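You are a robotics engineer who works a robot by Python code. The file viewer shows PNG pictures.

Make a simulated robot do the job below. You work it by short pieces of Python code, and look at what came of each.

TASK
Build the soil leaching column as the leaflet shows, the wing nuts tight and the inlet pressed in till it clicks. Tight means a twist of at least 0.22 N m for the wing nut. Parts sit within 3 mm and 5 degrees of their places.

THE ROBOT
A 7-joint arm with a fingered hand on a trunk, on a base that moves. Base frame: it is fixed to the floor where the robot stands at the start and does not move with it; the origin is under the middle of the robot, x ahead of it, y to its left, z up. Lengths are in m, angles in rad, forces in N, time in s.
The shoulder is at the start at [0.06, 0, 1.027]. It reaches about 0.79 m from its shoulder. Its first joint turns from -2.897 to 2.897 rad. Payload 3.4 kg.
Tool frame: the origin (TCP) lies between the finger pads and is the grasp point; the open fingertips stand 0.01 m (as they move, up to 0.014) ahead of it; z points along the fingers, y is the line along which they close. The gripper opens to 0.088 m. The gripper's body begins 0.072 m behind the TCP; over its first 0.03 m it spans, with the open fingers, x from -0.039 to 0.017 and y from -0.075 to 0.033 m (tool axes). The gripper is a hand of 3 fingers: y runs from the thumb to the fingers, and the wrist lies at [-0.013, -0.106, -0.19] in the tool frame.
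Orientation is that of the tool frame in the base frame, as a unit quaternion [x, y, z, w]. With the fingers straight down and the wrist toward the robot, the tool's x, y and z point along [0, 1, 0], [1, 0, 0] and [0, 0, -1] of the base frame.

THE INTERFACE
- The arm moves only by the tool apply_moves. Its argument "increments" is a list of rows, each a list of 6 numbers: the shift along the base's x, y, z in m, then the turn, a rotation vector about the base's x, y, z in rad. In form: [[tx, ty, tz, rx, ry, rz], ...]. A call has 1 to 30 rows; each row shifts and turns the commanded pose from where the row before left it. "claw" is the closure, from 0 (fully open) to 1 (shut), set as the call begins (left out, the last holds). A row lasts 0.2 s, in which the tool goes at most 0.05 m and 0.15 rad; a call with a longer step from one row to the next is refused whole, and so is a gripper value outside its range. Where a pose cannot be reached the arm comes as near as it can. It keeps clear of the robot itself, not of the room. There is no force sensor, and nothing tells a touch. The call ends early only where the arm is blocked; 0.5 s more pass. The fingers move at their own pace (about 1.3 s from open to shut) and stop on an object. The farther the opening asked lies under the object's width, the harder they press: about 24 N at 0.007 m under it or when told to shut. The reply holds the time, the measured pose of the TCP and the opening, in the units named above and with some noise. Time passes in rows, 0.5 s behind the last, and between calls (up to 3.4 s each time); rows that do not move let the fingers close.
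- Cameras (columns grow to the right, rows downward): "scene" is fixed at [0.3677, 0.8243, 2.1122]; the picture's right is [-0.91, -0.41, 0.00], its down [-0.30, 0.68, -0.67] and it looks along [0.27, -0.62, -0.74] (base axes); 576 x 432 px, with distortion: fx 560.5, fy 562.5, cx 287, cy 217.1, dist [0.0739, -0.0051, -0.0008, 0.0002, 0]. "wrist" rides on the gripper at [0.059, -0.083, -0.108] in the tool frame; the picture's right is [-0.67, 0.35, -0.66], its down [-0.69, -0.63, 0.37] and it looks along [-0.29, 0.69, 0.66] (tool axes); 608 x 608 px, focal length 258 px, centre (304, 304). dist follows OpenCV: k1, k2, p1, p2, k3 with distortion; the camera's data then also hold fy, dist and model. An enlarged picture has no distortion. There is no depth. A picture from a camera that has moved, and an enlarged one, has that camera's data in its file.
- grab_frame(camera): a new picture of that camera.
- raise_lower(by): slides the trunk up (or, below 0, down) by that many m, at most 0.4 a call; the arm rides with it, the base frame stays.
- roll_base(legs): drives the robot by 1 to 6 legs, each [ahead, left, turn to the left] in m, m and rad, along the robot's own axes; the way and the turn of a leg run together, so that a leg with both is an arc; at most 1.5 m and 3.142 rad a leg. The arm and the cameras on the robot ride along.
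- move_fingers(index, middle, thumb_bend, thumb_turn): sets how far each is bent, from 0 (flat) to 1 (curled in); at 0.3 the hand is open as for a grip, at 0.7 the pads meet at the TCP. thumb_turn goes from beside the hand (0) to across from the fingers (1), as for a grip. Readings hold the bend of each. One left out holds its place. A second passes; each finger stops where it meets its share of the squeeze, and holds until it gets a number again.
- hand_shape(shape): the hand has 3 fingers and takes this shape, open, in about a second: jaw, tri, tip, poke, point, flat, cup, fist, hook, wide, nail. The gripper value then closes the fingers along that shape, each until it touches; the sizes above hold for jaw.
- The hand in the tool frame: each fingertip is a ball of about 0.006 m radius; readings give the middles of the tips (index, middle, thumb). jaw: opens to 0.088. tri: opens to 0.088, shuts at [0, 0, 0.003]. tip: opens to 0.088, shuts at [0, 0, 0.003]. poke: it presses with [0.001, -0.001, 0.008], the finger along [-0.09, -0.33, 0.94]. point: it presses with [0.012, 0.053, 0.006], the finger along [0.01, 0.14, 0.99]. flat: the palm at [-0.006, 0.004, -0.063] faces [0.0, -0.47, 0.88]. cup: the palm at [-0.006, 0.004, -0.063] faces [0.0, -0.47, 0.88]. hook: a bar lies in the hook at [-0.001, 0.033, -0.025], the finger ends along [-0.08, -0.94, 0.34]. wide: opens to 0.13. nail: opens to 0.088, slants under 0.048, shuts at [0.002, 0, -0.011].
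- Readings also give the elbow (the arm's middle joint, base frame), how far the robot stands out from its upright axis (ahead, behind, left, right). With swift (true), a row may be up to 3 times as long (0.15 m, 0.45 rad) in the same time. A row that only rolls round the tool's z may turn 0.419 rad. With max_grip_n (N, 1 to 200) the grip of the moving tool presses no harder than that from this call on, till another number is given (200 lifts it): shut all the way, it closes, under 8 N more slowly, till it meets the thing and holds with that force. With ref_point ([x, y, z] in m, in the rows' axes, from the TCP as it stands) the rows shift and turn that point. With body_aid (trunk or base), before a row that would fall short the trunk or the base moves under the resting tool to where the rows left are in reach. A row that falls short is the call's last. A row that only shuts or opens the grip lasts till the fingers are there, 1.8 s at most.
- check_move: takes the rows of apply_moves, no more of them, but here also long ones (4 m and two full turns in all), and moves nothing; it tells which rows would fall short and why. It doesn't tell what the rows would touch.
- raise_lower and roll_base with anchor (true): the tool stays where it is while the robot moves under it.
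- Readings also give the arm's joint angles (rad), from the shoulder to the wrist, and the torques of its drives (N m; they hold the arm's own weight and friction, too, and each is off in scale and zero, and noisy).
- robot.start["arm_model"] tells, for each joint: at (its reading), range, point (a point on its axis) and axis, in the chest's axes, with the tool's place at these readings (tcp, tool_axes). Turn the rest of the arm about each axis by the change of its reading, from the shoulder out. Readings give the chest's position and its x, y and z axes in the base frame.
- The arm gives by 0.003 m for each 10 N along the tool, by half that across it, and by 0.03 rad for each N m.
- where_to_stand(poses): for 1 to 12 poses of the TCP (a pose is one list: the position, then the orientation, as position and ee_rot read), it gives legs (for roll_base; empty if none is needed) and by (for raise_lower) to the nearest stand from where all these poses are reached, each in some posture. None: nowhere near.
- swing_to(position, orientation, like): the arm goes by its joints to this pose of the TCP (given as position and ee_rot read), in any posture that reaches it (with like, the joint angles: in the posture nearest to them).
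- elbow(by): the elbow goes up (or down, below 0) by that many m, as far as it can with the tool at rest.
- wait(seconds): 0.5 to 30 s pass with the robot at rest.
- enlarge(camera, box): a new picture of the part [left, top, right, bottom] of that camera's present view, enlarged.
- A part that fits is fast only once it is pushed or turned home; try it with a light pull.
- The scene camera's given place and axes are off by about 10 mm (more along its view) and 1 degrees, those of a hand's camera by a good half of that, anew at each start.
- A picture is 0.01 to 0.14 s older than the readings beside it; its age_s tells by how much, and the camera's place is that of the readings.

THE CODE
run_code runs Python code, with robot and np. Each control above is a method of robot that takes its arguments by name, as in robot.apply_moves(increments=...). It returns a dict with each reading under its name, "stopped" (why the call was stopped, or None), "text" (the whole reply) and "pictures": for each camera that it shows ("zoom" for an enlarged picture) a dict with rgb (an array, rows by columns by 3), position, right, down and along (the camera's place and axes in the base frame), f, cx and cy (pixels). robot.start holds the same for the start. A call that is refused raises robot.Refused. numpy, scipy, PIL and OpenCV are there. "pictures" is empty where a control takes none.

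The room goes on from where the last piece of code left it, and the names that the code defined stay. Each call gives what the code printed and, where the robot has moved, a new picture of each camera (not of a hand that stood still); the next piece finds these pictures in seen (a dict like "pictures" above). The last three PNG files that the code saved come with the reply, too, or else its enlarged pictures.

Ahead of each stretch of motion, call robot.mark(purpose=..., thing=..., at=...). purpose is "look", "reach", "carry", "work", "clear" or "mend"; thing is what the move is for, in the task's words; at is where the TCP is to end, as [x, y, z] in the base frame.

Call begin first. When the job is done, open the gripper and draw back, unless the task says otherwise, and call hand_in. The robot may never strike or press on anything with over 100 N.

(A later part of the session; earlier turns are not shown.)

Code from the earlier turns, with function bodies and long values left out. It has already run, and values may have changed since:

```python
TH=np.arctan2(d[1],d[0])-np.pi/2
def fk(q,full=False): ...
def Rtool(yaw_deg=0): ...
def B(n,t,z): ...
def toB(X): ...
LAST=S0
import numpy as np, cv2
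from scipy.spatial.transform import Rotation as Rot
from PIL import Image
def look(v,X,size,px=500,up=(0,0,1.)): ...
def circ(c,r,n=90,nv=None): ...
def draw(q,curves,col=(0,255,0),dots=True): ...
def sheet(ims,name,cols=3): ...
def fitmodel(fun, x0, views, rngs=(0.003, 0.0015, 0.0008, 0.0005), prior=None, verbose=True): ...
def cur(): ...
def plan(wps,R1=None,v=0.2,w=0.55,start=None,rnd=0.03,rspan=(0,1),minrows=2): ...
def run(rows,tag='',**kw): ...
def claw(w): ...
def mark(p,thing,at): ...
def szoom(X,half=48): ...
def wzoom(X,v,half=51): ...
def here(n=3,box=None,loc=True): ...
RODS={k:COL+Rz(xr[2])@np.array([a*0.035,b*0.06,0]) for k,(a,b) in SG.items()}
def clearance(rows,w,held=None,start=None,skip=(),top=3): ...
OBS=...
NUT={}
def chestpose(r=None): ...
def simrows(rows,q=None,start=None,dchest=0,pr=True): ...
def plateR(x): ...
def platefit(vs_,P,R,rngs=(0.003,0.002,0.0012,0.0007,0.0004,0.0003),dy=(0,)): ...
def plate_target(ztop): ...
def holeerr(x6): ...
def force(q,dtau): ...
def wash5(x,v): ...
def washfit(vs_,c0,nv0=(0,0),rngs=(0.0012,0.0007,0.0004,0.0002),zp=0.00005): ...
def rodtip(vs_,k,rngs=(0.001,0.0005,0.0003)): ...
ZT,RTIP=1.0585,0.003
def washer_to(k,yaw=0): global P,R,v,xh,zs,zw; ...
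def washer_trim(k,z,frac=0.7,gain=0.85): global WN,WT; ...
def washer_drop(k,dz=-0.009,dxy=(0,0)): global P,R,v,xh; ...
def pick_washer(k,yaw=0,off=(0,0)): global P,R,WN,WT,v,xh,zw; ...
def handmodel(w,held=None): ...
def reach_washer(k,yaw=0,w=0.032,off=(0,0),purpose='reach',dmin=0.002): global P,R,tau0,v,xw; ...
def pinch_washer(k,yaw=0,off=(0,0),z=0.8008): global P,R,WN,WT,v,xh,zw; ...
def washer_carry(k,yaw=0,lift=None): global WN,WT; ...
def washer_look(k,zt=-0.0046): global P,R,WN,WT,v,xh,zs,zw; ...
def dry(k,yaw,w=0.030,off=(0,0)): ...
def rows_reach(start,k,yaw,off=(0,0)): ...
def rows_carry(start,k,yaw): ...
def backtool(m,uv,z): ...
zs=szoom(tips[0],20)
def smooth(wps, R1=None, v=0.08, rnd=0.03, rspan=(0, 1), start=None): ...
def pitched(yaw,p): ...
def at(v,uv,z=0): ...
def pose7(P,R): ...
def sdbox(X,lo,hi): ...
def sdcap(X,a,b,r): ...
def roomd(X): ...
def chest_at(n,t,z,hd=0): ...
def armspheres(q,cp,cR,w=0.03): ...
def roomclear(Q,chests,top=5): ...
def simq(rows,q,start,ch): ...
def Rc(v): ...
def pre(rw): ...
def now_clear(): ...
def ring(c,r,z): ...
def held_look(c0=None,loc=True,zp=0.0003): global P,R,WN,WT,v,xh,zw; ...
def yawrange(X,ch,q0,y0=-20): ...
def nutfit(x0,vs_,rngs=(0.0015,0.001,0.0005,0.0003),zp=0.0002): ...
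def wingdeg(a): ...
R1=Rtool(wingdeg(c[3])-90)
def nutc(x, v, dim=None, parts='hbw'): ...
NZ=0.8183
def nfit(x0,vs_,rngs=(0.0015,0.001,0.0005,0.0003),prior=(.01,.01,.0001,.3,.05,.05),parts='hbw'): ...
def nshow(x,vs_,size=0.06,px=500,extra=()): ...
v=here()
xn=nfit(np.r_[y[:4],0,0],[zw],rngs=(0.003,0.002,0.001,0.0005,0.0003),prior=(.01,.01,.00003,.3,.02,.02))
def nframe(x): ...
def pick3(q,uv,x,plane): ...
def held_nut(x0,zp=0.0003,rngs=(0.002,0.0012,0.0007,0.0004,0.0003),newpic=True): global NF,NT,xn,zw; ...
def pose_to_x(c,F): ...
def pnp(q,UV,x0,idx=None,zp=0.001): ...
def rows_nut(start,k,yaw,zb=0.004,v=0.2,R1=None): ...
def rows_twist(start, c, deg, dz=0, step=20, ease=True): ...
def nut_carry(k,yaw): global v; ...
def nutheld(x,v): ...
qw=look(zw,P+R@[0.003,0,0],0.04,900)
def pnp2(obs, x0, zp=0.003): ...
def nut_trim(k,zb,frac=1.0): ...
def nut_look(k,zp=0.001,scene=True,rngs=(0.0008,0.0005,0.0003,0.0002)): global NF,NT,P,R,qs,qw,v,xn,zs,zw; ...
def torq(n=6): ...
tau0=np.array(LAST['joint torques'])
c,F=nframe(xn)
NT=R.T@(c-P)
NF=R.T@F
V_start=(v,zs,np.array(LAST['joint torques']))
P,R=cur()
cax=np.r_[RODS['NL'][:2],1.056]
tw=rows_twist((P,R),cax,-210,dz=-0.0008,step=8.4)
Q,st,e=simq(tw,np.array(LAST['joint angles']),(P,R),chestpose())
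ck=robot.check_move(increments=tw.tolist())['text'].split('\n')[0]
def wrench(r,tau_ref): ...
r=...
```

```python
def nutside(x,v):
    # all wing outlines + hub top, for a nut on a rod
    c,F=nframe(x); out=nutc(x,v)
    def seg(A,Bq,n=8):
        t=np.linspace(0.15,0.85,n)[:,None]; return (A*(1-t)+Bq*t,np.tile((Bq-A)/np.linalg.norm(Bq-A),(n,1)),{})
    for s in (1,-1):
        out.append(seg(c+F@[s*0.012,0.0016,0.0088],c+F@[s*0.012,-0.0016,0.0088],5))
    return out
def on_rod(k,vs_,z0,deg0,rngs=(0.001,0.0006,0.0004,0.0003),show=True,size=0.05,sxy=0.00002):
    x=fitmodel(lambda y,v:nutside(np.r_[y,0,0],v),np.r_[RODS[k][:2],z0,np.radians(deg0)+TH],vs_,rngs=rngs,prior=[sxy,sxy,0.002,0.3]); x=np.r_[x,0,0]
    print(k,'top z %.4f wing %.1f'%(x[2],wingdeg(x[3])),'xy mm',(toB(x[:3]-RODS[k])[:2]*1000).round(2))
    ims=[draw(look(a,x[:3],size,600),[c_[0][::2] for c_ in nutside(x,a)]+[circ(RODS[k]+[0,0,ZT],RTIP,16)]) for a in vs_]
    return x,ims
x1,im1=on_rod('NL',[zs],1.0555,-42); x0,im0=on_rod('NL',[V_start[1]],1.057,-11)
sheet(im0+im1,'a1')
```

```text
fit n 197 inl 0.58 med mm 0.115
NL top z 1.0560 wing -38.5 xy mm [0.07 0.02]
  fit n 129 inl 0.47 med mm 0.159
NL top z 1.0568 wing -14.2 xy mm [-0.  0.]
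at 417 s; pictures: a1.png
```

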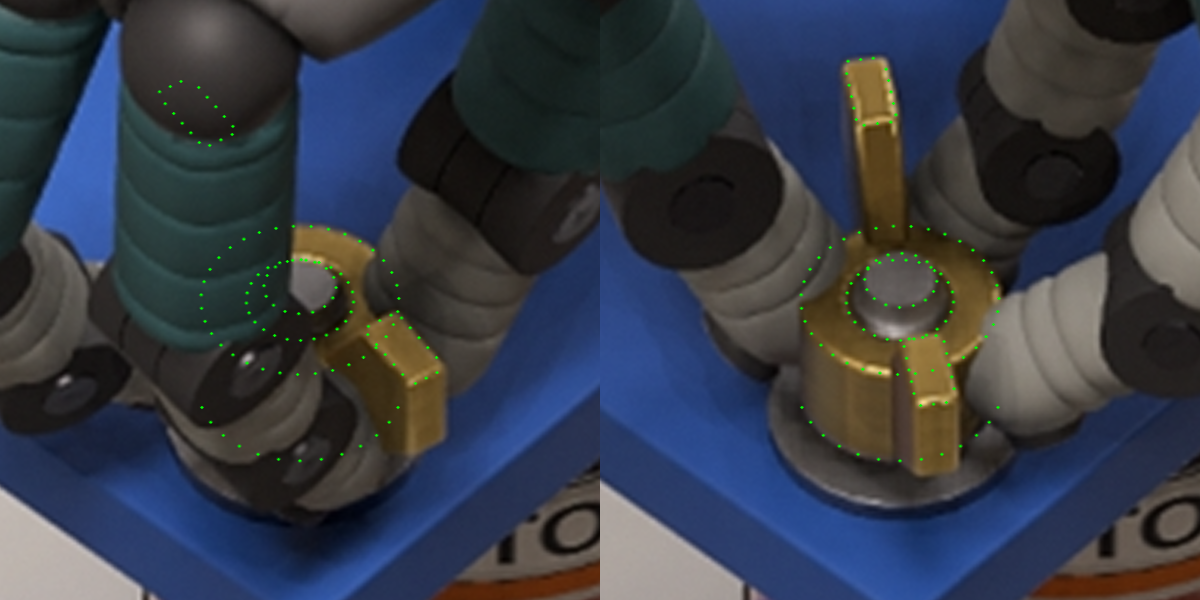

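```python
ON={'NL':x1}
def set_obs_nut(k,x):
    OBS['on'+k]=(x[:2],0.0195,x[2]+0.009)
set_obs_nut('NL',x1)
mark('clear','wing nut',cur()[0]+[0,0,0.04])
r=run([[0]*6],'open',claw=claw(0.024))
def rows_to_nut(start,k,yaw,off=(-0.002,0.0),zh=0.845):
    P,R=start; p=toB(P); c=NUT[k]; R1=Rtool(yaw); tg=np.r_[c[:2],zh]-R1@[off[0],off[1],0]; g=toB(tg)
    return plan([B(p[0],p[1],1.10),B(0.785,0.34,1.095),B(g[0]-0.005,g[1],0.90),tg],R1,v=0.21,w=0.7,start=start,rnd=[0.02,0.06,0.035],rspan=(0.1,0.9))
P,R=cur(); rw=rows_to_nut((P,R),'n2',-68); Q,st,e=simq(rw,np.array(LAST['joint angles']),(P,R),chestpose()); print(Q[::3].round(2),Q[-1].round(2),e); clearance(rw[1:],0.024,start=(P+rw[0,:3],R),skip=('onNL','NL'),top=5); roomclear(Q[-1:],[chestpose()],3); print(robot.check_move(increments=rw.tolist())['text'][:30])
```

```text
open stop: None t 418.3 TCPb [0.7239 0.2068 1.0536] rot(deg) [  -3.53    4.16 -129.63] w 0.0236 q [0.164, 0.414, 0.199, 1.546, -0.531, 1.7, 2.328]
[[ 0.16  0.4   0.2   1.53 -0.53  1.73  2.32]
 [ 0.02  0.45  0.29  1.35 -0.58  1.83  2.26]
 [-0.15  0.67  0.37  1.27 -0.75  1.65  2.2 ]
 [-0.25  0.93  0.36  1.24 -0.97  1.32  2.12]
 [-0.28  1.09  0.33  1.17 -1.04  1.21  2.15]] [-0.28  1.09  0.33  1.17 -1.04  1.21  2.15] 3.074048150574771e-16
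clear: [('n2w1', 11, 'middle', 11), ('n2w0', 12, 'middle', 11), ('n2w2', 12, 'thumb', 11), ('n2w3', 13, 'thumb', 11), ('n2', 17, 'thumb', 11)] rows 12
  room: [('mat', 4, 'thumb', 0), ('top', 34, 'thumb', 0), ('apron', 34, 'thumb', 0)]
every row is in reach
fingerti
at 418 s; pictures: scene, wrist
```

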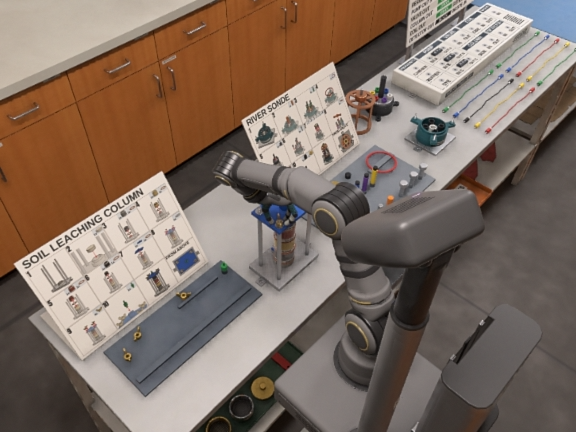

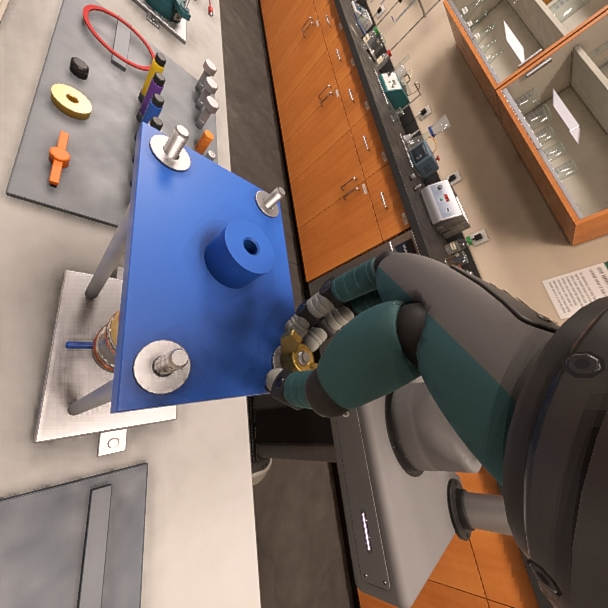

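```python
v=here(); zw=wzoom(x1[:3],v,45); zs=szoom(x1[:3],30); x1,ims=on_rod('NL',[zs,zw],1.056,-38.5,rngs=(0.002,0.001,0.0006,0.0004,0.0003)); ON['NL']=x1; V_NL130=v
def reach_nut(k,yaw,skip,off=(-0.002,0.0),w=0.022):
    global v,P,R,zw,xn,tau0,R1,ims
    P,R=cur(); rw=rows_to_nut((P,R),k,yaw,off); simrows(rw); d=clearance(rw[2:],0.024,start=(P+rw[:2,:3].sum(0),Rot.from_rotvec(rw[:2,3:].sum(0)).as_matrix()@R),top=4); ck=robot.check_move(increments=rw.tolist())['text'].split('\n')[0]; print(ck)
    if d>0.003 and ck.startswith('every'):
        mark('reach','wing nut',np.r_[NUT[k][:2],0.817]); r=run(np.r_[rw,np.zeros((1,6))],'to '+k,claw=claw(w)); tau0=np.array(r['joint torques']); print(r['fingertips'])
        v=here(); P,R=cur(); zw=wzoom(NUT[k][:3],v); R1=Rtool(yaw)
        y=fitmodel(lambda y,v:nutside(np.r_[y[:2],NZ,y[2],0,0],v),NUT[k][[0,1,3]],[zw],rngs=(0.0012,0.0007,0.0004,0.0003)); xn=np.r_[y[:2],NZ,y[2],0,0]; print(toB(xn[:3]),wingdeg(xn[3]).round(1),'was',toB(NUT[k][:3]),wingdeg(NUT[k][3]).round(1))
        ims=ims+[draw(look(zw,xn[:3]+[0,0,0.006],0.06,600),[c_[0][::2] for c_ in nutside(xn,zw)])]; sheet(ims,'a1')
reach_nut('n2',-68,'NL')
```

```text
loc: lms 0 edge pts 85 med 0.25 dev mm [ 0.4491  0.6994 -0.0489] mrad [-0.191  -0.2524  0.3504]
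vision TCPb [0.7262 0.2067 1.0531] rot [  -3.51    4.19 -129.73] reading-vision mm [-2.2272  0.0458  0.5103]
torques [0.37, -11.71, -0.11, -5.62, -0.28, 0.18, 0.04] chest [0.2996 0.3032 1.1003]
  fit n 336 inl 0.62 med mm 0.104
NL top z 1.0562 wing -38.3 xy mm [-0.01  0.01]
sim: q [-0.28  1.09  0.33  1.17 -1.04  1.21  2.15] err 0.0 forearm (0.166, 'FL', 0) elbow [0.595 0.374 1.193] min|q6| 1.21 min q4 1.17
clear: [('n2w1', 11, 'middle', 10), ('n2w0', 12, 'middle', 10), ('n2w2', 12, 'thumb', 10), ('n2w3', 13, 'thumb', 10)] rows 11
every row is in reach
to n2 stop: None t 422.3 TCPb [0.8685 0.4284 0.8451] rot(deg) [ -0.13   0.24 -68.34] w 0.022 q [-0.272, 1.08, 0.326, 1.187, -1.03, 1.204, 2.157]
[[0.006, 0.0169, 0.0029], [-0.0096, 0.0162, 0.0035], [0.0002, -0.0185, 0.0032]]
loc: lms 40 edge pts 63 med 0.7 dev mm [ 0.6849  0.9737 -0.8519] mrad [ 0.1205 -0.109   1.0926]
vision TCPb [0.8703 0.43   0.8455] rot [ -0.14   0.43 -68.41] reading-vision mm [-1.8411 -1.6545 -0.4191]
torques [0.27, -16.4, 0.46, -4.77, -0.27, 0.08, 0.09] chest [0.2999 0.3044 1.1031]
  fit n 181 inl 0.6 med mm 0.109
[0.8699 0.4283 0.8183] 43.8 was [0.8696 0.4283 0.8181] 43.6
at 422 s; pictures: scene, wrist, a1.png
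```

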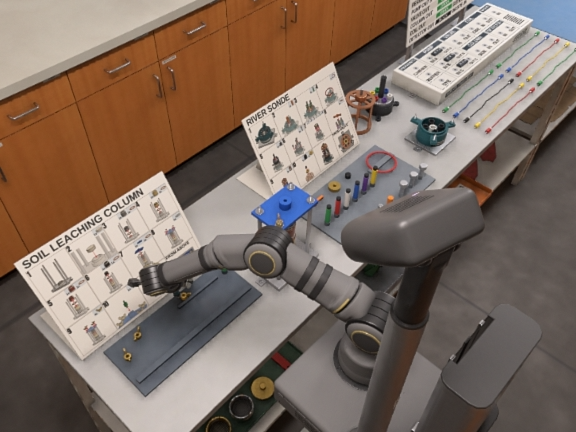

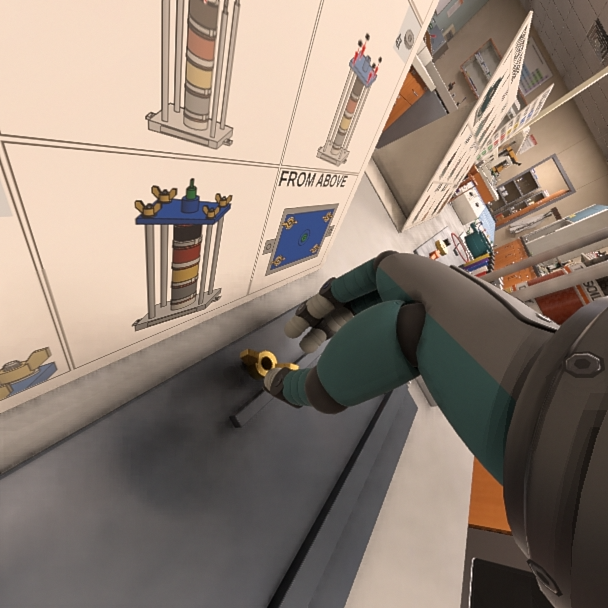

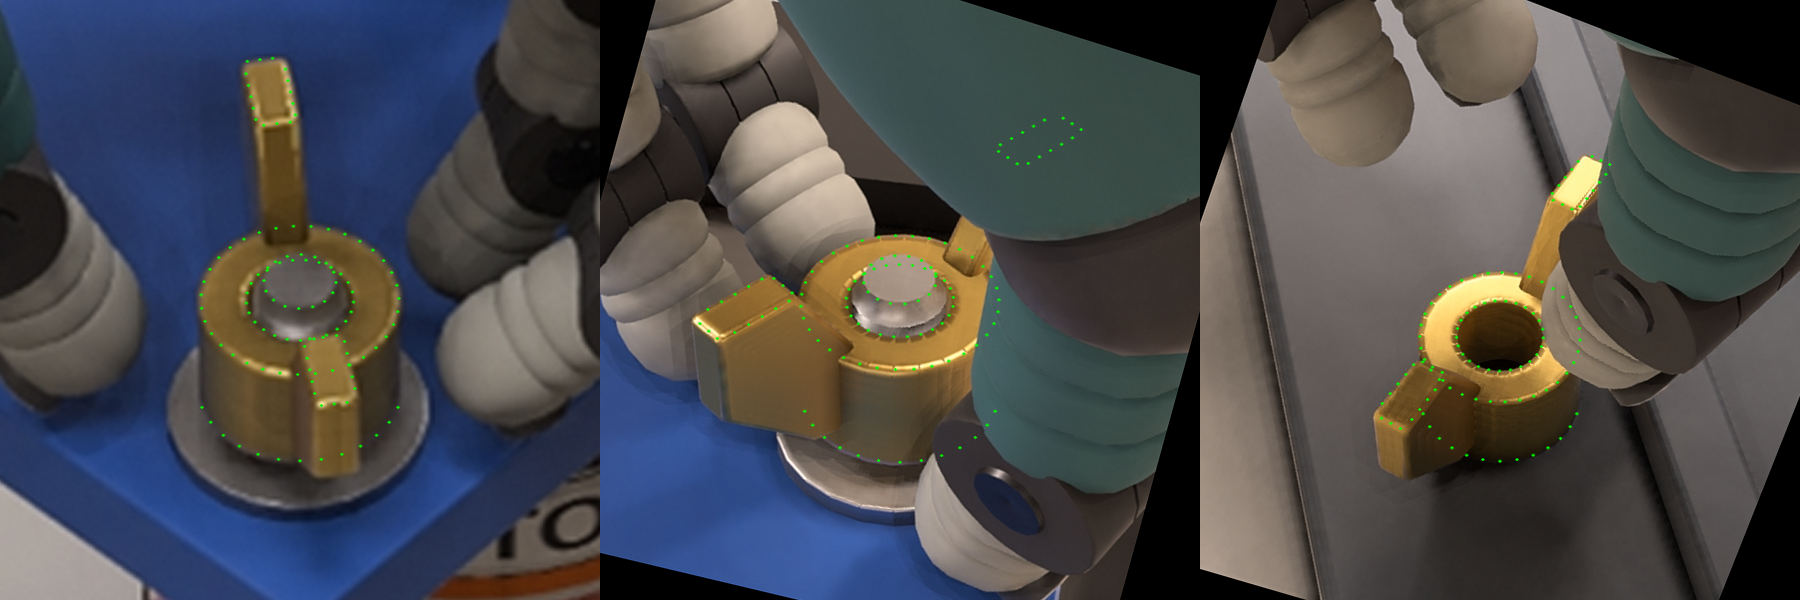

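```python
def grip_nut(k,off=(-0.002,-0.0005),z=0.8175,f=9):
    global v,P,R,zw,xn,NT,NF,qw
    tg=np.r_[xn[:2],z]-R1@[off[0],off[1],0]
    r=run(np.r_[plan([tg+[0,0,0.012],tg],R1,v=0.05,rnd=0.005),np.zeros((1,6))],'down'); print('F',force(r['joint angles'],np.array(r['joint torques'])-tau0),r['fingertips'])
    r=run([[0]*6]*3,'grip',claw=1.0,max_grip_n=f); print(r['fingertips'])
    for o in [o for o in OBS if o.startswith(k)]: OBS.pop(o)
    v=here(); P,R=cur(); zw=wzoom(xn[:3]+R@[0.004,0,0],v,45); zw['Rt']=R; qw=look(zw,P+R@[0.003,0,0],0.04,900)
    xn=fitmodel(nutheld,xn,[zw],rngs=(0.002,0.0012,0.0007,0.0004,0.0003),prior=[.01,.01,0.00002,.3,.03,.03]); c,F=nframe(xn); NT=R.T@(c-P); NF=R.T@F
    print('nut top',toB(c),'wing',wingdeg(xn[3]).round(1),'tilt deg',np.degrees(toB(F[:,2])[:2]).round(1),'in tool mm',(NT*1000).round(2))
    sheet([draw(qw,[c_[0][::2] for c_ in nutheld(xn,zw)])],'a1')
grip_nut('n2')
```

```text
down stop: None t 423.6 TCPb [0.8719 0.4274 0.8209] rot(deg) [  0.32  -0.38 -67.88] w 0.022 q [-0.286, 1.143, 0.3, 1.164, -1.051, 1.157, 2.189]
F [-0.6765  0.3978  1.6839] [[0.006, 0.0169, 0.0029], [-0.0096, 0.0162, 0.0035], [0.0002, -0.0185, 0.0032]]
grip stop: None t 425.0 TCPb [0.8713 0.4256 0.8176] rot(deg) [  0.15  -0.41 -67.88] w 0.0097 q [-0.288, 1.145, 0.298, 1.162, -1.052, 1.157, 2.189]
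[[0.0048, 0.0096, 0.0031], [-0.0103, 0.0108, 0.0032], [0.0009, -0.0109, 0.002]]
loc: lms 32 edge pts 53 med 0.83 dev mm [1.439  1.2731 0.5212] mrad [1.4658 1.2006 1.481 ]
vision TCPb [0.8726 0.4284 0.8177] rot [  0.14  -0.33 -67.93] reading-vision mm [-1.2314 -2.8216 -0.1124]
torques [0.22, -15.86, 0.4, -5.03, -0.27, 0.1, 0.03] chest [0.2999 0.3044 1.1031]
  fit n 112 inl 0.64 med mm 0.1
nut top [0.8711 0.4259 0.8183] wing 51.1 tilt deg [ 4.3 -2.6] in tool mm [-2.28  1.81 -0.59]
at 425 s; pictures: scene, wrist, a1.png
```

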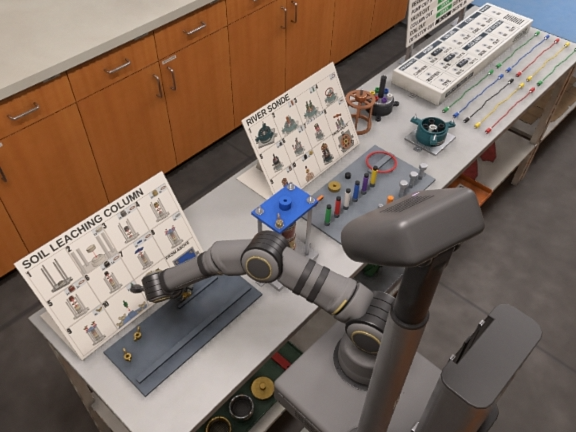

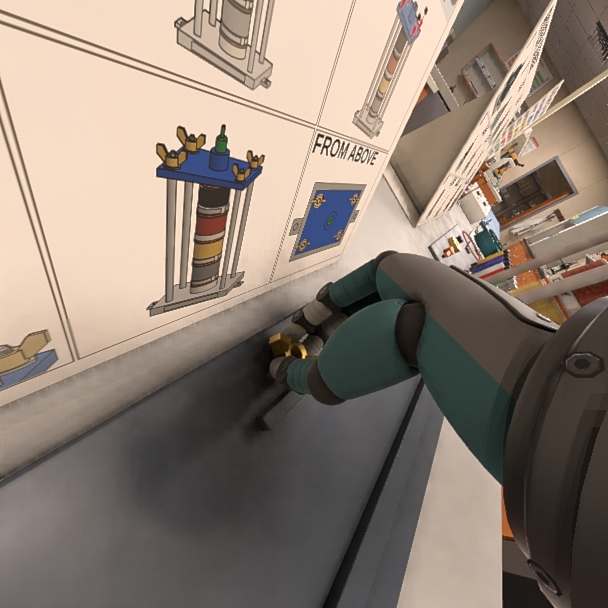

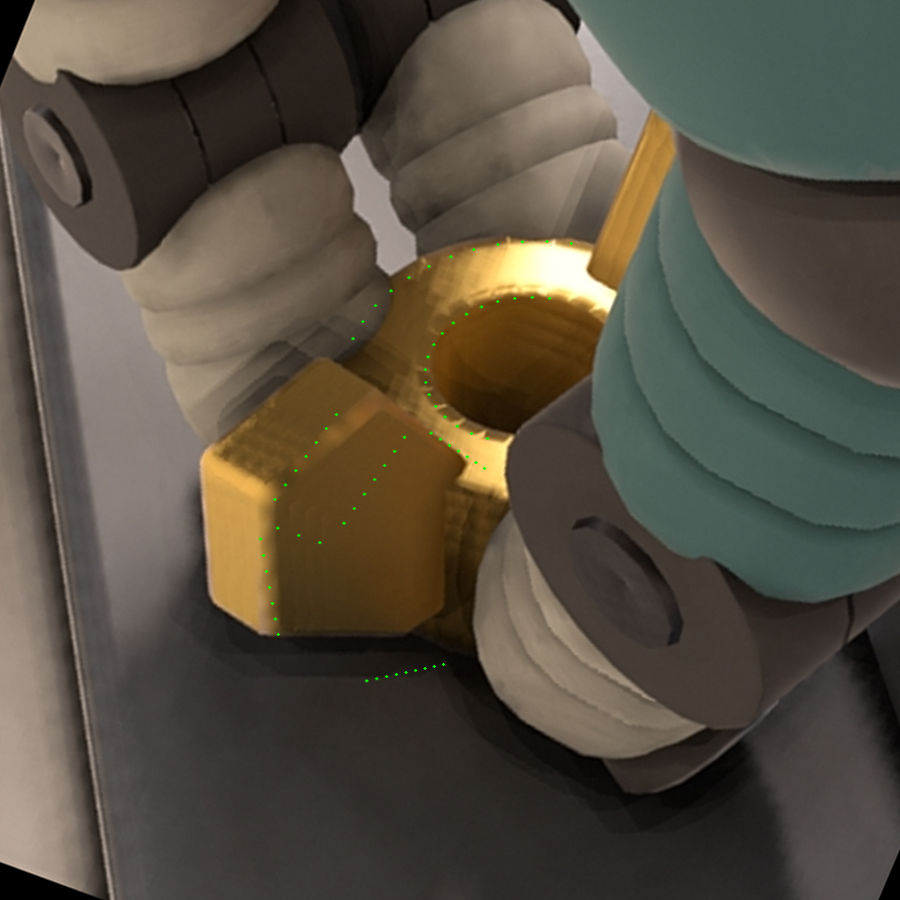

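```python
xp=pnp2([(qw,dict(nto=(272,492),nti=(385,402),fto=(207,455),fti=(324,359),nlo=(272,633),nli=(408,634),foot=(466,464)))],np.r_[xn[:2],NZ,xn[3]-0.3,0,0],zp=0.0002)
xn=fitmodel(nutheld,xp,[zw],rngs=(0.0004,0.0003),prior=[.01,.01,0.00002,.3,.03,.03]); c,F=nframe(xn); NT=R.T@(c-P); NF=R.T@F
print('nut top',toB(c),'wing',wingdeg(xn[3]).round(1),'tilt deg',np.degrees(toB(F[:,2])[:2]).round(1),'in tool mm',(NT*1000).round(2))
Image.fromarray(draw(qw,[c_[0][::2] for c_ in nutheld(xn,zw)])).save('a2.png')
ch=chestpose()
for k,y0 in (('FL',20),('FL',50),('FR',20),('NR',30)):
    st=cur(); rw=rows_nut(st,k,y0); print(k,y0,end=' '); clearance(rw[1:],0.012,start=(st[0]+rw[0,:3],st[1]),skip=(k,)); Q,st,e=simq(rw,np.array(LAST['joint angles']),st,ch); print('   ',Q[-1].round(2),round(e,4)); roomclear(Q[3:],[ch]*len(Q),2)
    tw=rows_twist(st,RODS[k],-120,step=10,ease=False); Q,st,e=simq(tw,Q[-1],st,ch); print('   ',Q[-1].round(2),round(e,4))
```

```text
[0.8708 0.4258 0.8183] 38.8 [-0.7 -1.2] [-5.  3. -0. -6.  2.  2.  2.  1.  2.  0. -5.  2.  4. -2.]
  fit n 140 inl 0.78 med mm 0.055
nut top [0.8708 0.4256 0.8183] wing 39.2 tilt deg [ 1.8 -3.2] in tool mm [-2.68  1.95 -0.55]
FL 20 clear: [('bar29', 9, 'thumb', 0), ('bar28', 9, 'thumb', 0), ('bar30', 9, 'thumb', 0)] rows 16
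    [ 0.5   0.11  0.13  1.88  0.62  0.74 -1.12] 0.0
  room: [('col', 21, 'thumb', 13), ('mat', 62, 'thumb', 0)]
    [ 0.09  0.41  0.19  1.49 -0.7   1.46  1.97] 0.0
FL 50 clear: [('bar29', 6, 'thumb', 0), ('bar28', 7, 'thumb', 0), ('bar30', 7, 'thumb', 0)] rows 21
    [ 0.75  0.31  0.37  1.64  0.58  1.09 -1.54] 0.0
  room: [('col', 21, 'thumb', 18), ('mat', 41, 'thumb', 0)]
    [ 0.34  0.21  0.41  1.78 -0.8   1.1   1.62] 0.0
FR 20 clear: [('bar29', 11, 'thumb', 0), ('bar28', 11, 'thumb', 0), ('bar30', 12, 'thumb', 0)] rows 16
    [ 0.62  0.33 -0.02  1.59  0.68  0.96 -1.34] 0.0
  room: [('col', 21, 'thumb', 13), ('mat', 82, 'thumb', 0)]
    [-0.15  0.49 -0.49  1.43 -0.44  1.22  1.58] 0.0
NR 30 clear: [('bar29', 11, 'thumb', 0), ('bar28', 11, 'thumb', 0), ('bar30', 11, 'thumb', 0)] rows 17
    [ 0.45  0.22 -0.37  1.76  0.79  1.15 -1.67] 0.0
  room: [('col', 21, 'thumb', 14), ('mat', 78, 'thumb', 0)]
    [ 0.3   0.13  0.03  1.86 -0.72  1.07  1.61] 0.0
at 425 s; pictures: a2.png
```

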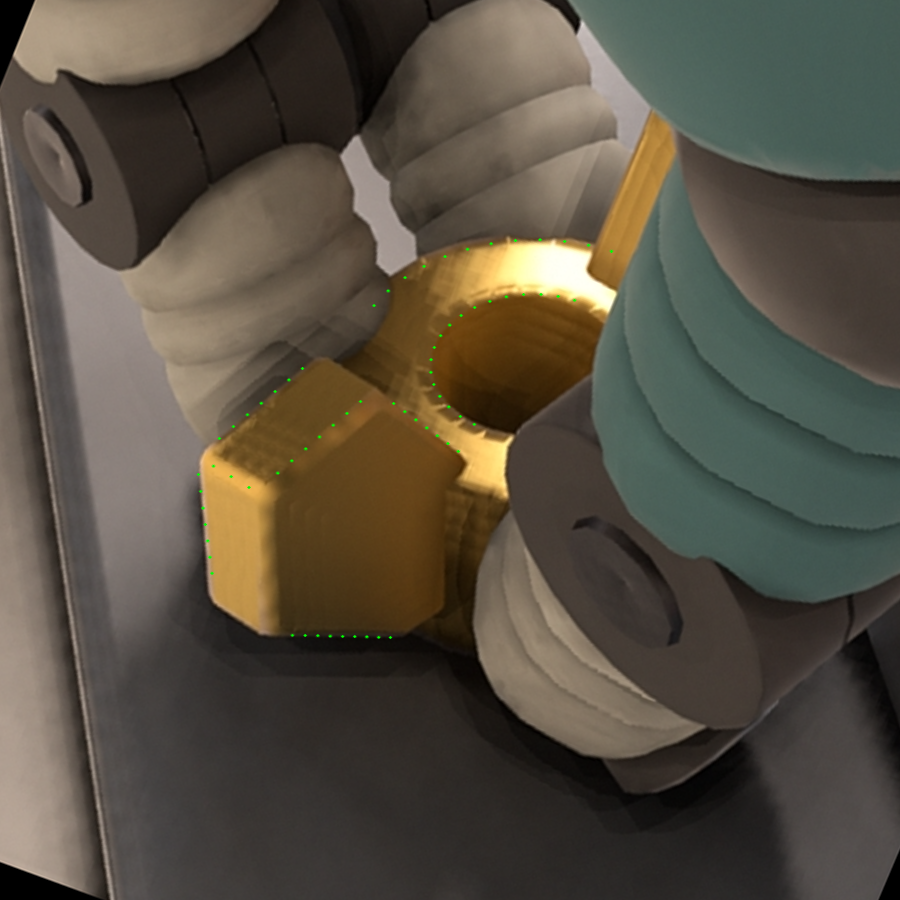

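```python
def nut_carry(k,yaw):
    global v
    st=cur(); up=np.array([[0,0,0.006,0,0,0],[0,0,0.014,0,0,0]]); st2=(st[0]+[0,0,0.02],st[1])
    rw=rows_nut(st2,k,yaw,zb=0.003); d=clearance(rw,0.012,start=st2,skip=(k,),held=[(*(NT+[0.016*s,0,-0.004]),0.006) for s in (1,-1)]+[(*(NT+[0,0,0.005]),0.009)]); rw=np.r_[up,rw,np.zeros((1,6))]; simrows(rw); ck=robot.check_move(increments=rw[:30].tolist())['text'].split('\n')[0]; print(ck)
    if d>0.003 and ck.startswith('every') and len(rw)<=30:
        mark('carry','wing nut',RODS[k]+[0,0,1.056]); run(rw,'to '+k); nut_look(k,rngs=(0.0015,0.001,0.0005,0.0003,0.0002))
nut_carry('FL',30)
```

```text
clear: [('bar25', 17, 'held', 0), ('bar29', 17, 'thumb', 0), ('bar26', 17, 'held', 0)] rows 18
sim: q [ 0.55  0.17  0.16  1.82  0.66  0.86 -1.31] err 0.0 forearm (0.168, 'NR', 19) elbow [0.428 0.266 1.354] min|q6| 0.55 min q4 1.15
every row is in reach
to FL stop: None t 429.6 TCPb [0.7844 0.2096 1.0708] rot(deg) [-0.03  0.16 30.08] w 0.009 q [0.511, 0.166, 0.108, 1.805, 0.661, 0.887, -1.307]
loc: lms 289 edge pts 61 med 0.28 dev mm [-0.0703 -1.099   0.8513] mrad [1.7058 0.9078 0.0452]
vision TCPb [0.7857 0.2087 1.0719] rot [-0.03  0.14 30.12] reading-vision mm [-1.245   0.9396 -1.0583]
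torques [0.1, -10.1, -0.15, -6.14, 0.27, -0.22, 0.09] chest [0.2997 0.3027 1.0993]
[[0.0048, 0.0096, 0.0031], [-0.0108, 0.0098, 0.0032], [-0.0007, -0.0107, 0.0035]]
  fit n 141 inl 0.88 med mm 0.039
nut top [0.7881 0.2069 1.0724] wing -43.4 tilt deg [ 0.6 -1.7] in tool mm [-2.78  1.18 -0.55] was [-2.68  1.95 -0.55]
bottom err mm [-2.09 -2.3 ] above tip 3.41
at 430 s; pictures: scene, wrist, a1.png
```

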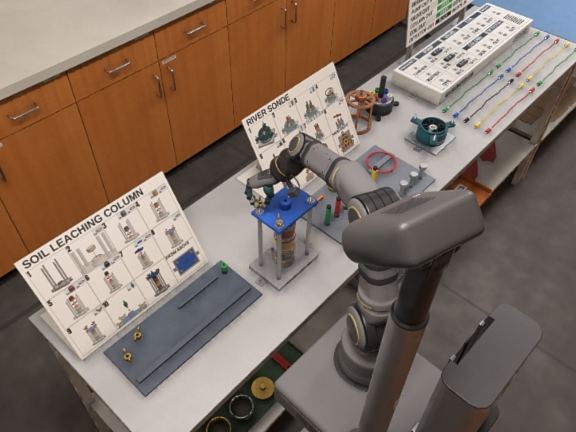

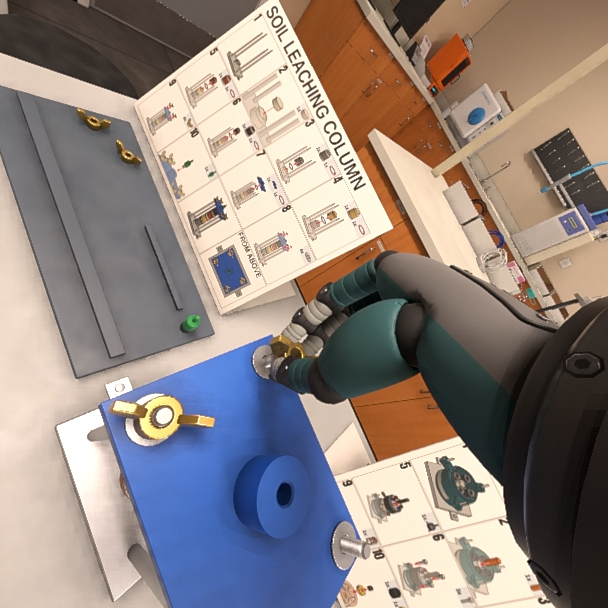

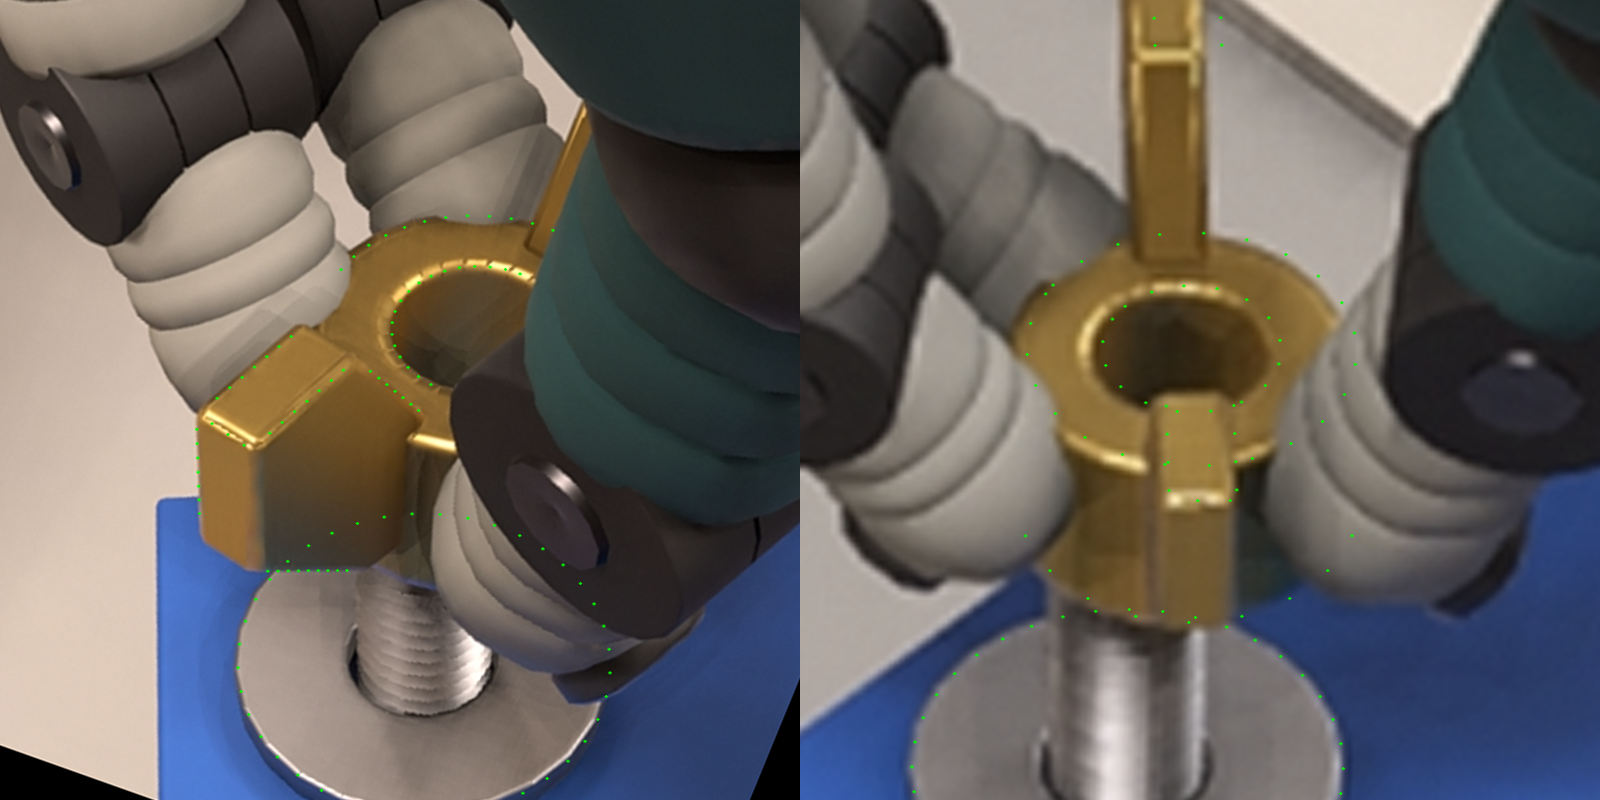

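```python
c,F=nframe(xn); NT=R.T@(c-P); NF=R.T@F; tau0=np.array(LAST['joint torques'])
rw=[np.r_[B(0.0017,0.0020,-0.001),0,0,0],[0,0,-0.001,0,0,0],[0,0,-0.0015,0,0,0],[0,0,-0.002,0,0,0],[0,0,-0.002,0,0,0],[0,0,-0.002,0,0,0],[0]*6]
r=run(rw,'onto rod'); print('F',force(r['joint angles'],np.array(r['joint torques'])-tau0)); nut_look('FL')
```

```text
onto rod stop: None t 431.4 TCPb [0.7874 0.2114 1.0634] rot(deg) [-0.03  0.16 30.08] w 0.0086 q [0.506, 0.176, 0.113, 1.822, 0.672, 0.857, -1.323]
F [-0.0497 -0.361   0.5163]
loc: lms 282 edge pts 55 med 0.3 dev mm [-0.131  -1.073   1.1397] mrad [-0.1057 -0.7994  0.3902]
vision TCPb [0.7874 0.2114 1.0623] rot [-0.05  0.12 30.11] reading-vision mm [0.0398 0.0147 1.1134]
torques [-0.09, -9.81, -0.07, -6.0, 0.32, -0.13, 0.07] chest [0.2996 0.3026 1.0993]
[[0.0048, 0.0096, 0.0031], [-0.0101, 0.0117, 0.0029], [-0.0006, -0.0108, 0.0018]]
  fit n 143 inl 0.83 med mm 0.037
nut top [0.7898 0.2099 1.0628] wing -43.6 tilt deg [ 1.1 -0.1] in tool mm [-2.48  1.35 -0.55] was [-2.78  1.18 -0.55]
bottom err mm [-0.5   0.48] above tip -6.16
at 431 s; pictures: scene, wrist, a1.png
```

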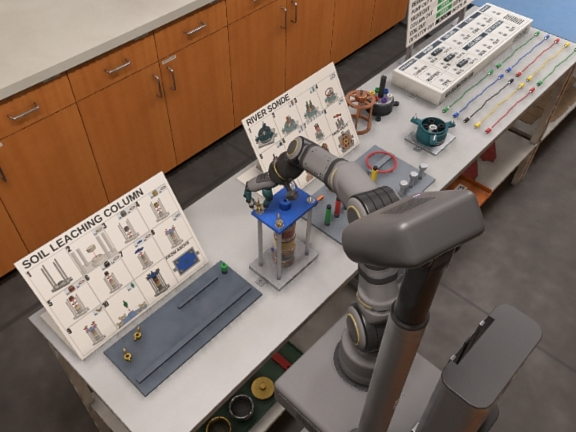

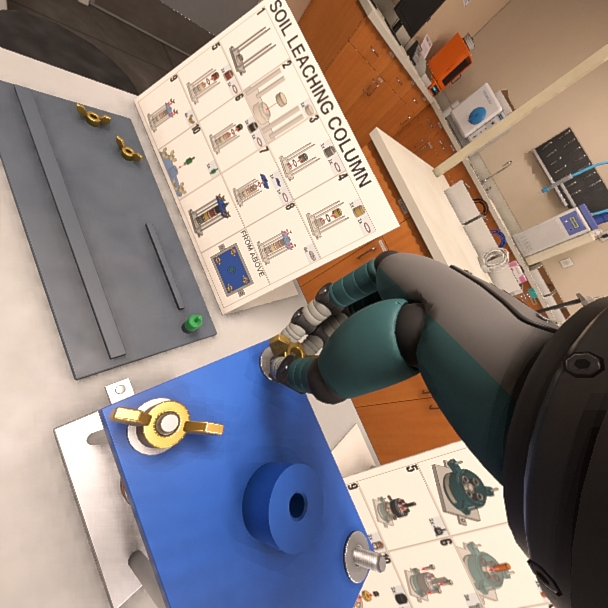

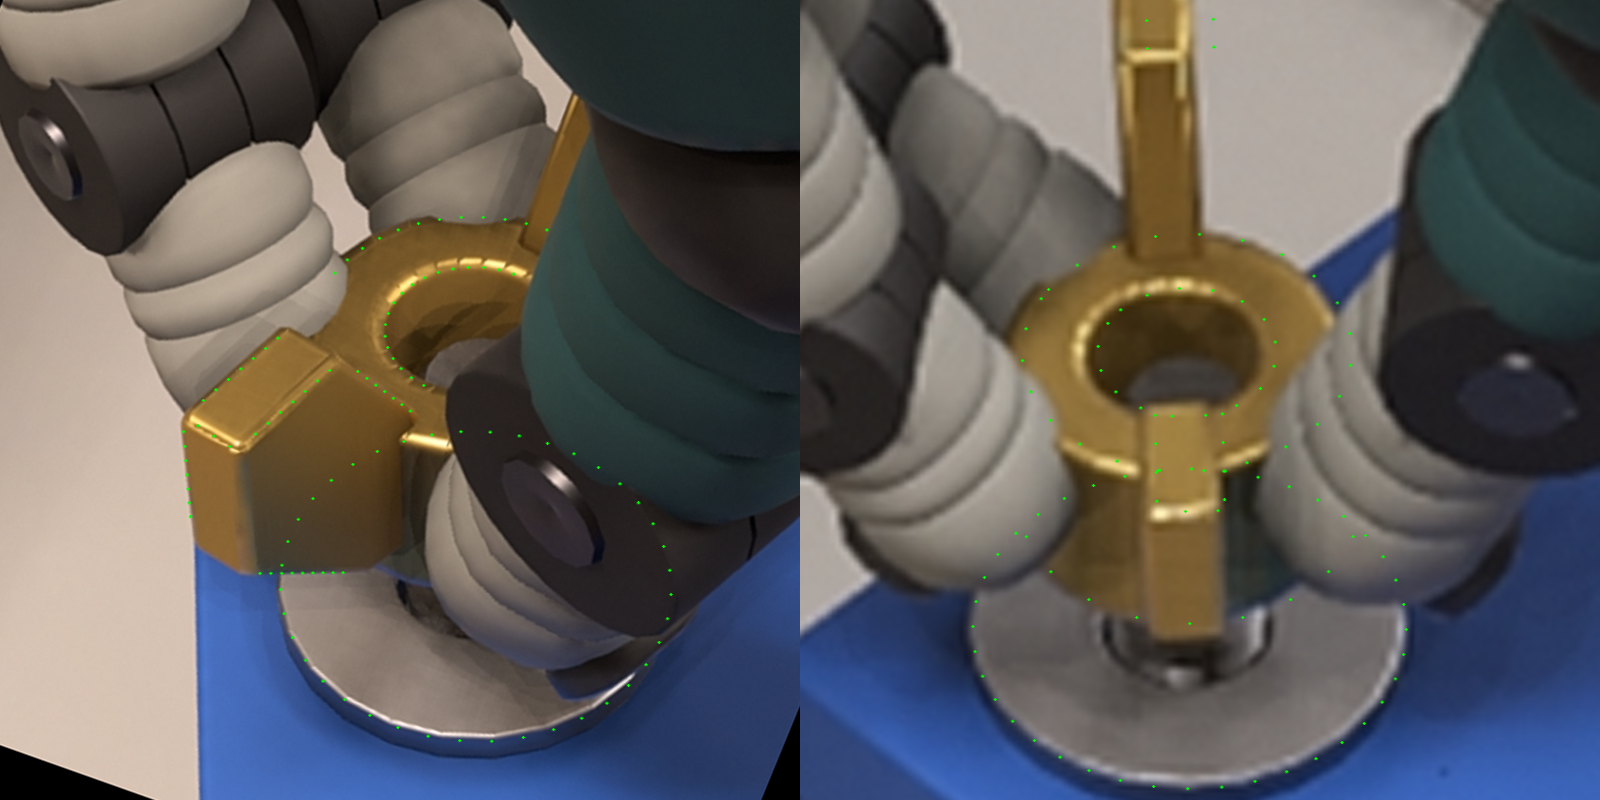

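```python
def nut_start(k,deg=-130,dxy=(0,0)):
    global v,P,R,zw,zs,ims
    P,R=cur(); dz=1.0556-xn[2]; sh=B(dxy[0],dxy[1],0)
    dn=np.array([np.r_[sh*(i==0)+[0,0,dz*a],0,0,0] for i,a in enumerate((0.3,0.3,0.25,0.15))]); P1=P+dn[:,:3].sum(0)
    tw=rows_twist((P1,R),np.r_[RODS[k][:2],1.056],deg,dz=deg/360*0.00125,step=8.4); rw=np.r_[dn,tw,np.zeros((1,6))]; simrows(rw); clearance(rw,0.009,skip=(k,)); ck=robot.check_move(increments=rw.tolist())['text'].split('\n')[0]; print(ck)
    if ck.startswith('every'):
        mark('work','wing nut',P1); r=run(rw,'start '+k); print(r['fingertips'])
        mark('clear','wing nut',P1+[0,0,0.04]); r=run([[0]*6],'open',claw=claw(0.024))
        v=here(); P,R=cur(); c=RODS[k]+[0,0,1.056]; zw=wzoom(c,v,45); zs=szoom(c,30); best=None
        x,ims=on_rod(k,[zs,zw],1.0563,wingdeg(xn[3])+deg+4,rngs=(0.003,0.002,0.001,0.0006,0.0004,0.0003)); ON[k]=x; set_obs_nut(k,x); sheet(ims,'a1')
nut_start('FL',dxy=(0.0001,-0.0004))
```

```text
sim: q [ 0.    0.42  0.08  1.52 -0.67  1.41  1.97] err 0.0 forearm (0.148, 'NL', 9) elbow [0.497 0.3   1.324] min|q6| 0.44 min q4 1.52
clear: [('pl5', 3, 'thumb', 20), ('pl2', 9, 'thumb', 5), ('pl4', 10, 'middle', 17)] rows 22
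every row is in reach
start FL stop: None t 436.0 TCPb [0.7926 0.2102 1.0556] rot(deg) [  0.27  -0.52 -99.55] w 0.0097 q [0.033, 0.408, 0.113, 1.534, -0.686, 1.405, 1.981]
[[0.0049, 0.0091, 0.0029], [-0.0101, 0.0117, 0.0029], [-0.0007, -0.0103, 0.0015]]
open stop: None t 437.4 TCPb [0.7928 0.212  1.0549] rot(deg) [  0.16  -0.44 -99.42] w 0.0254 q [0.033, 0.408, 0.113, 1.536, -0.684, 1.403, 1.983]
loc: lms 108 edge pts 150 med 0.32 dev mm [ 0.9792 -0.4222 -0.0095] mrad [ 0.0102  0.5833 -0.7756]
vision TCPb [0.7938 0.212  1.0543] rot [  0.23  -0.22 -99.52] reading-vision mm [-1.0137 -0.0306  0.6223]
torques [0.33, -11.87, -0.25, -5.92, -0.35, 0.02, 0.05] chest [0.2998 0.3029 1.0997]
  fit n 353 inl 0.57 med mm 0.115
FL top z 1.0565 wing 13.6 xy mm [-0.11  0.22]
at 437 s; pictures: scene, wrist, a1.png
```

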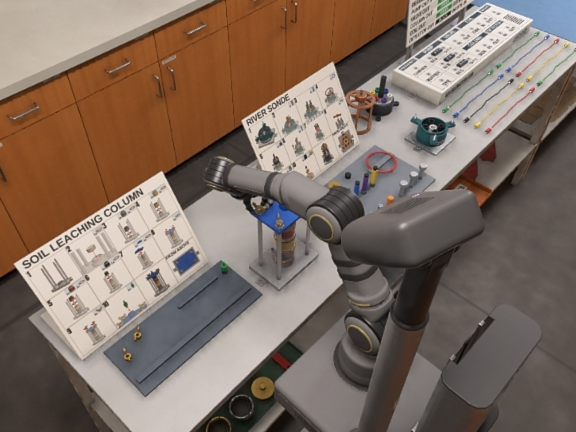

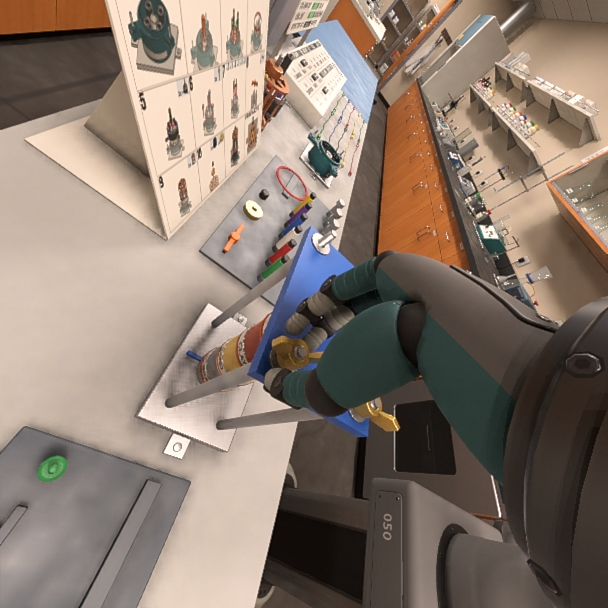

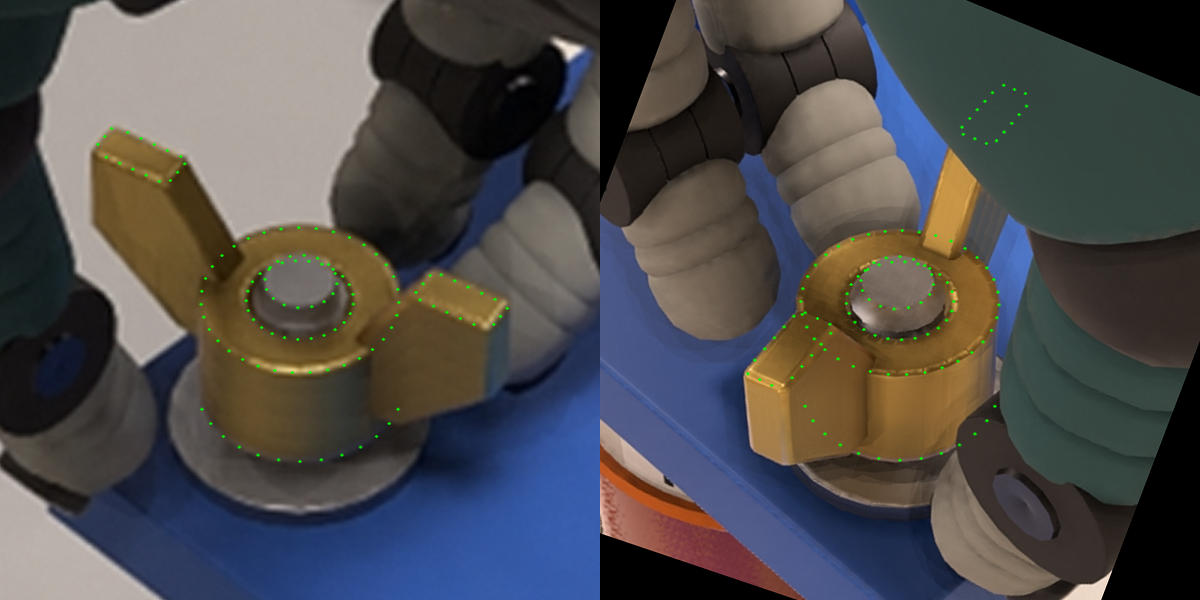

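```python
ims=[]; reach_nut('n3',20,'FL')
```

```text
sim: q [-0.29  0.96  0.37  1.43 -1.28  0.34  1.18] err 0.0 forearm (0.177, 'FL', 0) elbow [0.581 0.374 1.222] min|q6| 0.34 min q4 1.43
clear: [('onFL', 7, 'index', 0), ('n3w1', 12, 'middle', 18), ('n3w0', 13, 'middle', 18), ('n3w2', 13, 'thumb', 18)] rows 19
every row is in reach
to n3 stop: None t 442.2 TCPb [0.8627 0.5881 0.8455] rot(deg) [-0.25  0.04 19.61] w 0.0215 q [-0.309, 0.951, 0.344, 1.438, -1.253, 0.33, 1.178]
[[0.0046, 0.0168, 0.0037], [-0.0086, 0.0174, 0.0038], [-0.0002, -0.0169, 0.0023]]
loc: lms 79 edge pts 0 med 0.53 dev mm [ 0.3469  0.0606 -1.0085] mrad [ 0.1347 -0.285  -1.463 ]
vision TCPb [0.863  0.5886 0.8451] rot [-0.44  0.09 19.73] reading-vision mm [-0.2639 -0.5172  0.398 ]
torques [-0.2, -15.75, 0.72, -4.87, -0.16, -0.34, 0.08] chest [0.3006 0.3043 1.0994]
  fit n 154 inl 0.6 med mm 0.117
[0.8638 0.5867 0.8183] -52.4 was [0.8637 0.5866 0.8179] -53.2
at 442 s; pictures: scene, wrist, a1.png
```

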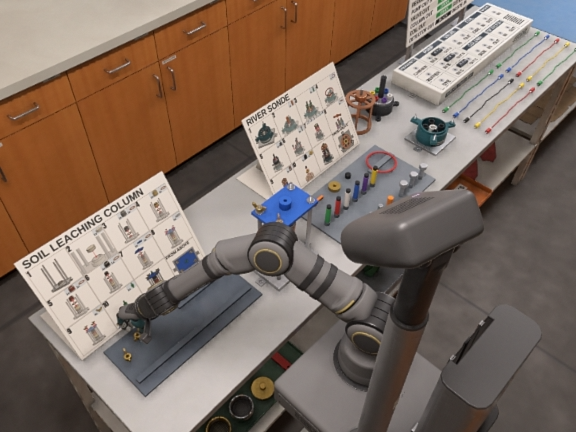

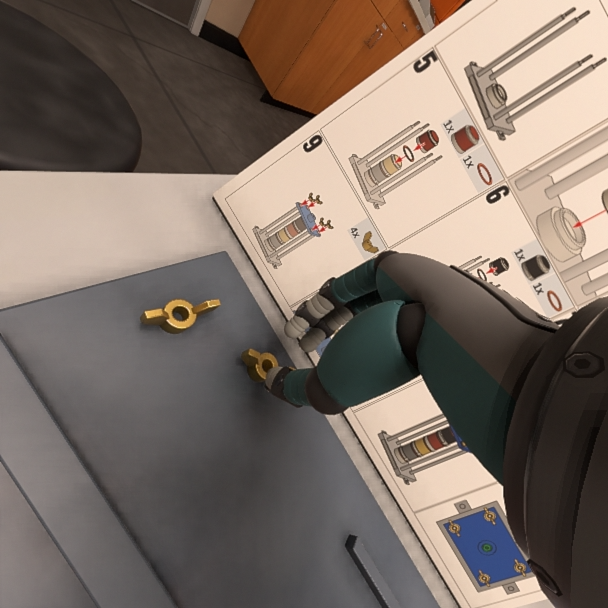

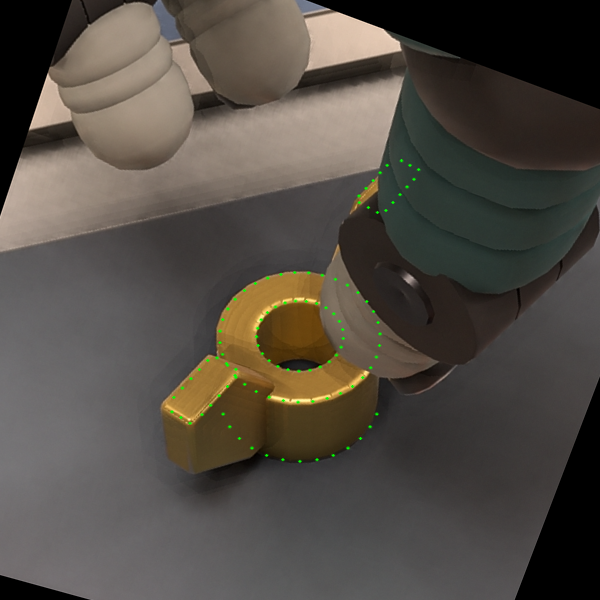

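```python
grip_nut('n3',off=(-0.002,0.0005))
```

```text
down stop: None t 443.5 TCPb [0.8627 0.5872 0.8178] rot(deg) [ 0.41 -0.02 20.1 ] w 0.0216 q [-0.361, 1.005, 0.26, 1.421, -1.319, 0.253, 1.283]
F [-2.986  -1.3069  3.8039] [[0.0046, 0.0168, 0.0037], [-0.0094, 0.0166, 0.0026], [-0.0002, -0.0169, 0.0023]]
grip stop: None t 444.8 TCPb [0.8624 0.5872 0.8177] rot(deg) [ 0.44 -0.18 20.1 ] w 0.0097 q [-0.361, 1.005, 0.258, 1.421, -1.321, 0.251, 1.286]
[[0.005, 0.0098, 0.0025], [-0.0088, 0.0096, 0.0027], [-0.0007, -0.0125, 0.0018]]
loc: lms 66 edge pts 0 med 0.58 dev mm [1.1188 0.1199 0.6897] mrad [-0.866   1.7843 -0.3487]
vision TCPb [0.8625 0.5879 0.8178] rot [ 0.24 -0.08 20.2 ] reading-vision mm [-0.1043 -0.7663 -0.0575]
torques [0.71, -14.84, 0.57, -4.66, -0.04, -0.14, -0.02] chest [0.3005 0.3043 1.0994]
  fit n 143 inl 0.76 med mm 0.06
nut top [0.8643 0.586  0.8183] wing -53.8 tilt deg [-0.8  0.2] in tool mm [-2.37  0.97 -0.55]
at 445 s; pictures: scene, wrist, a1.png
```

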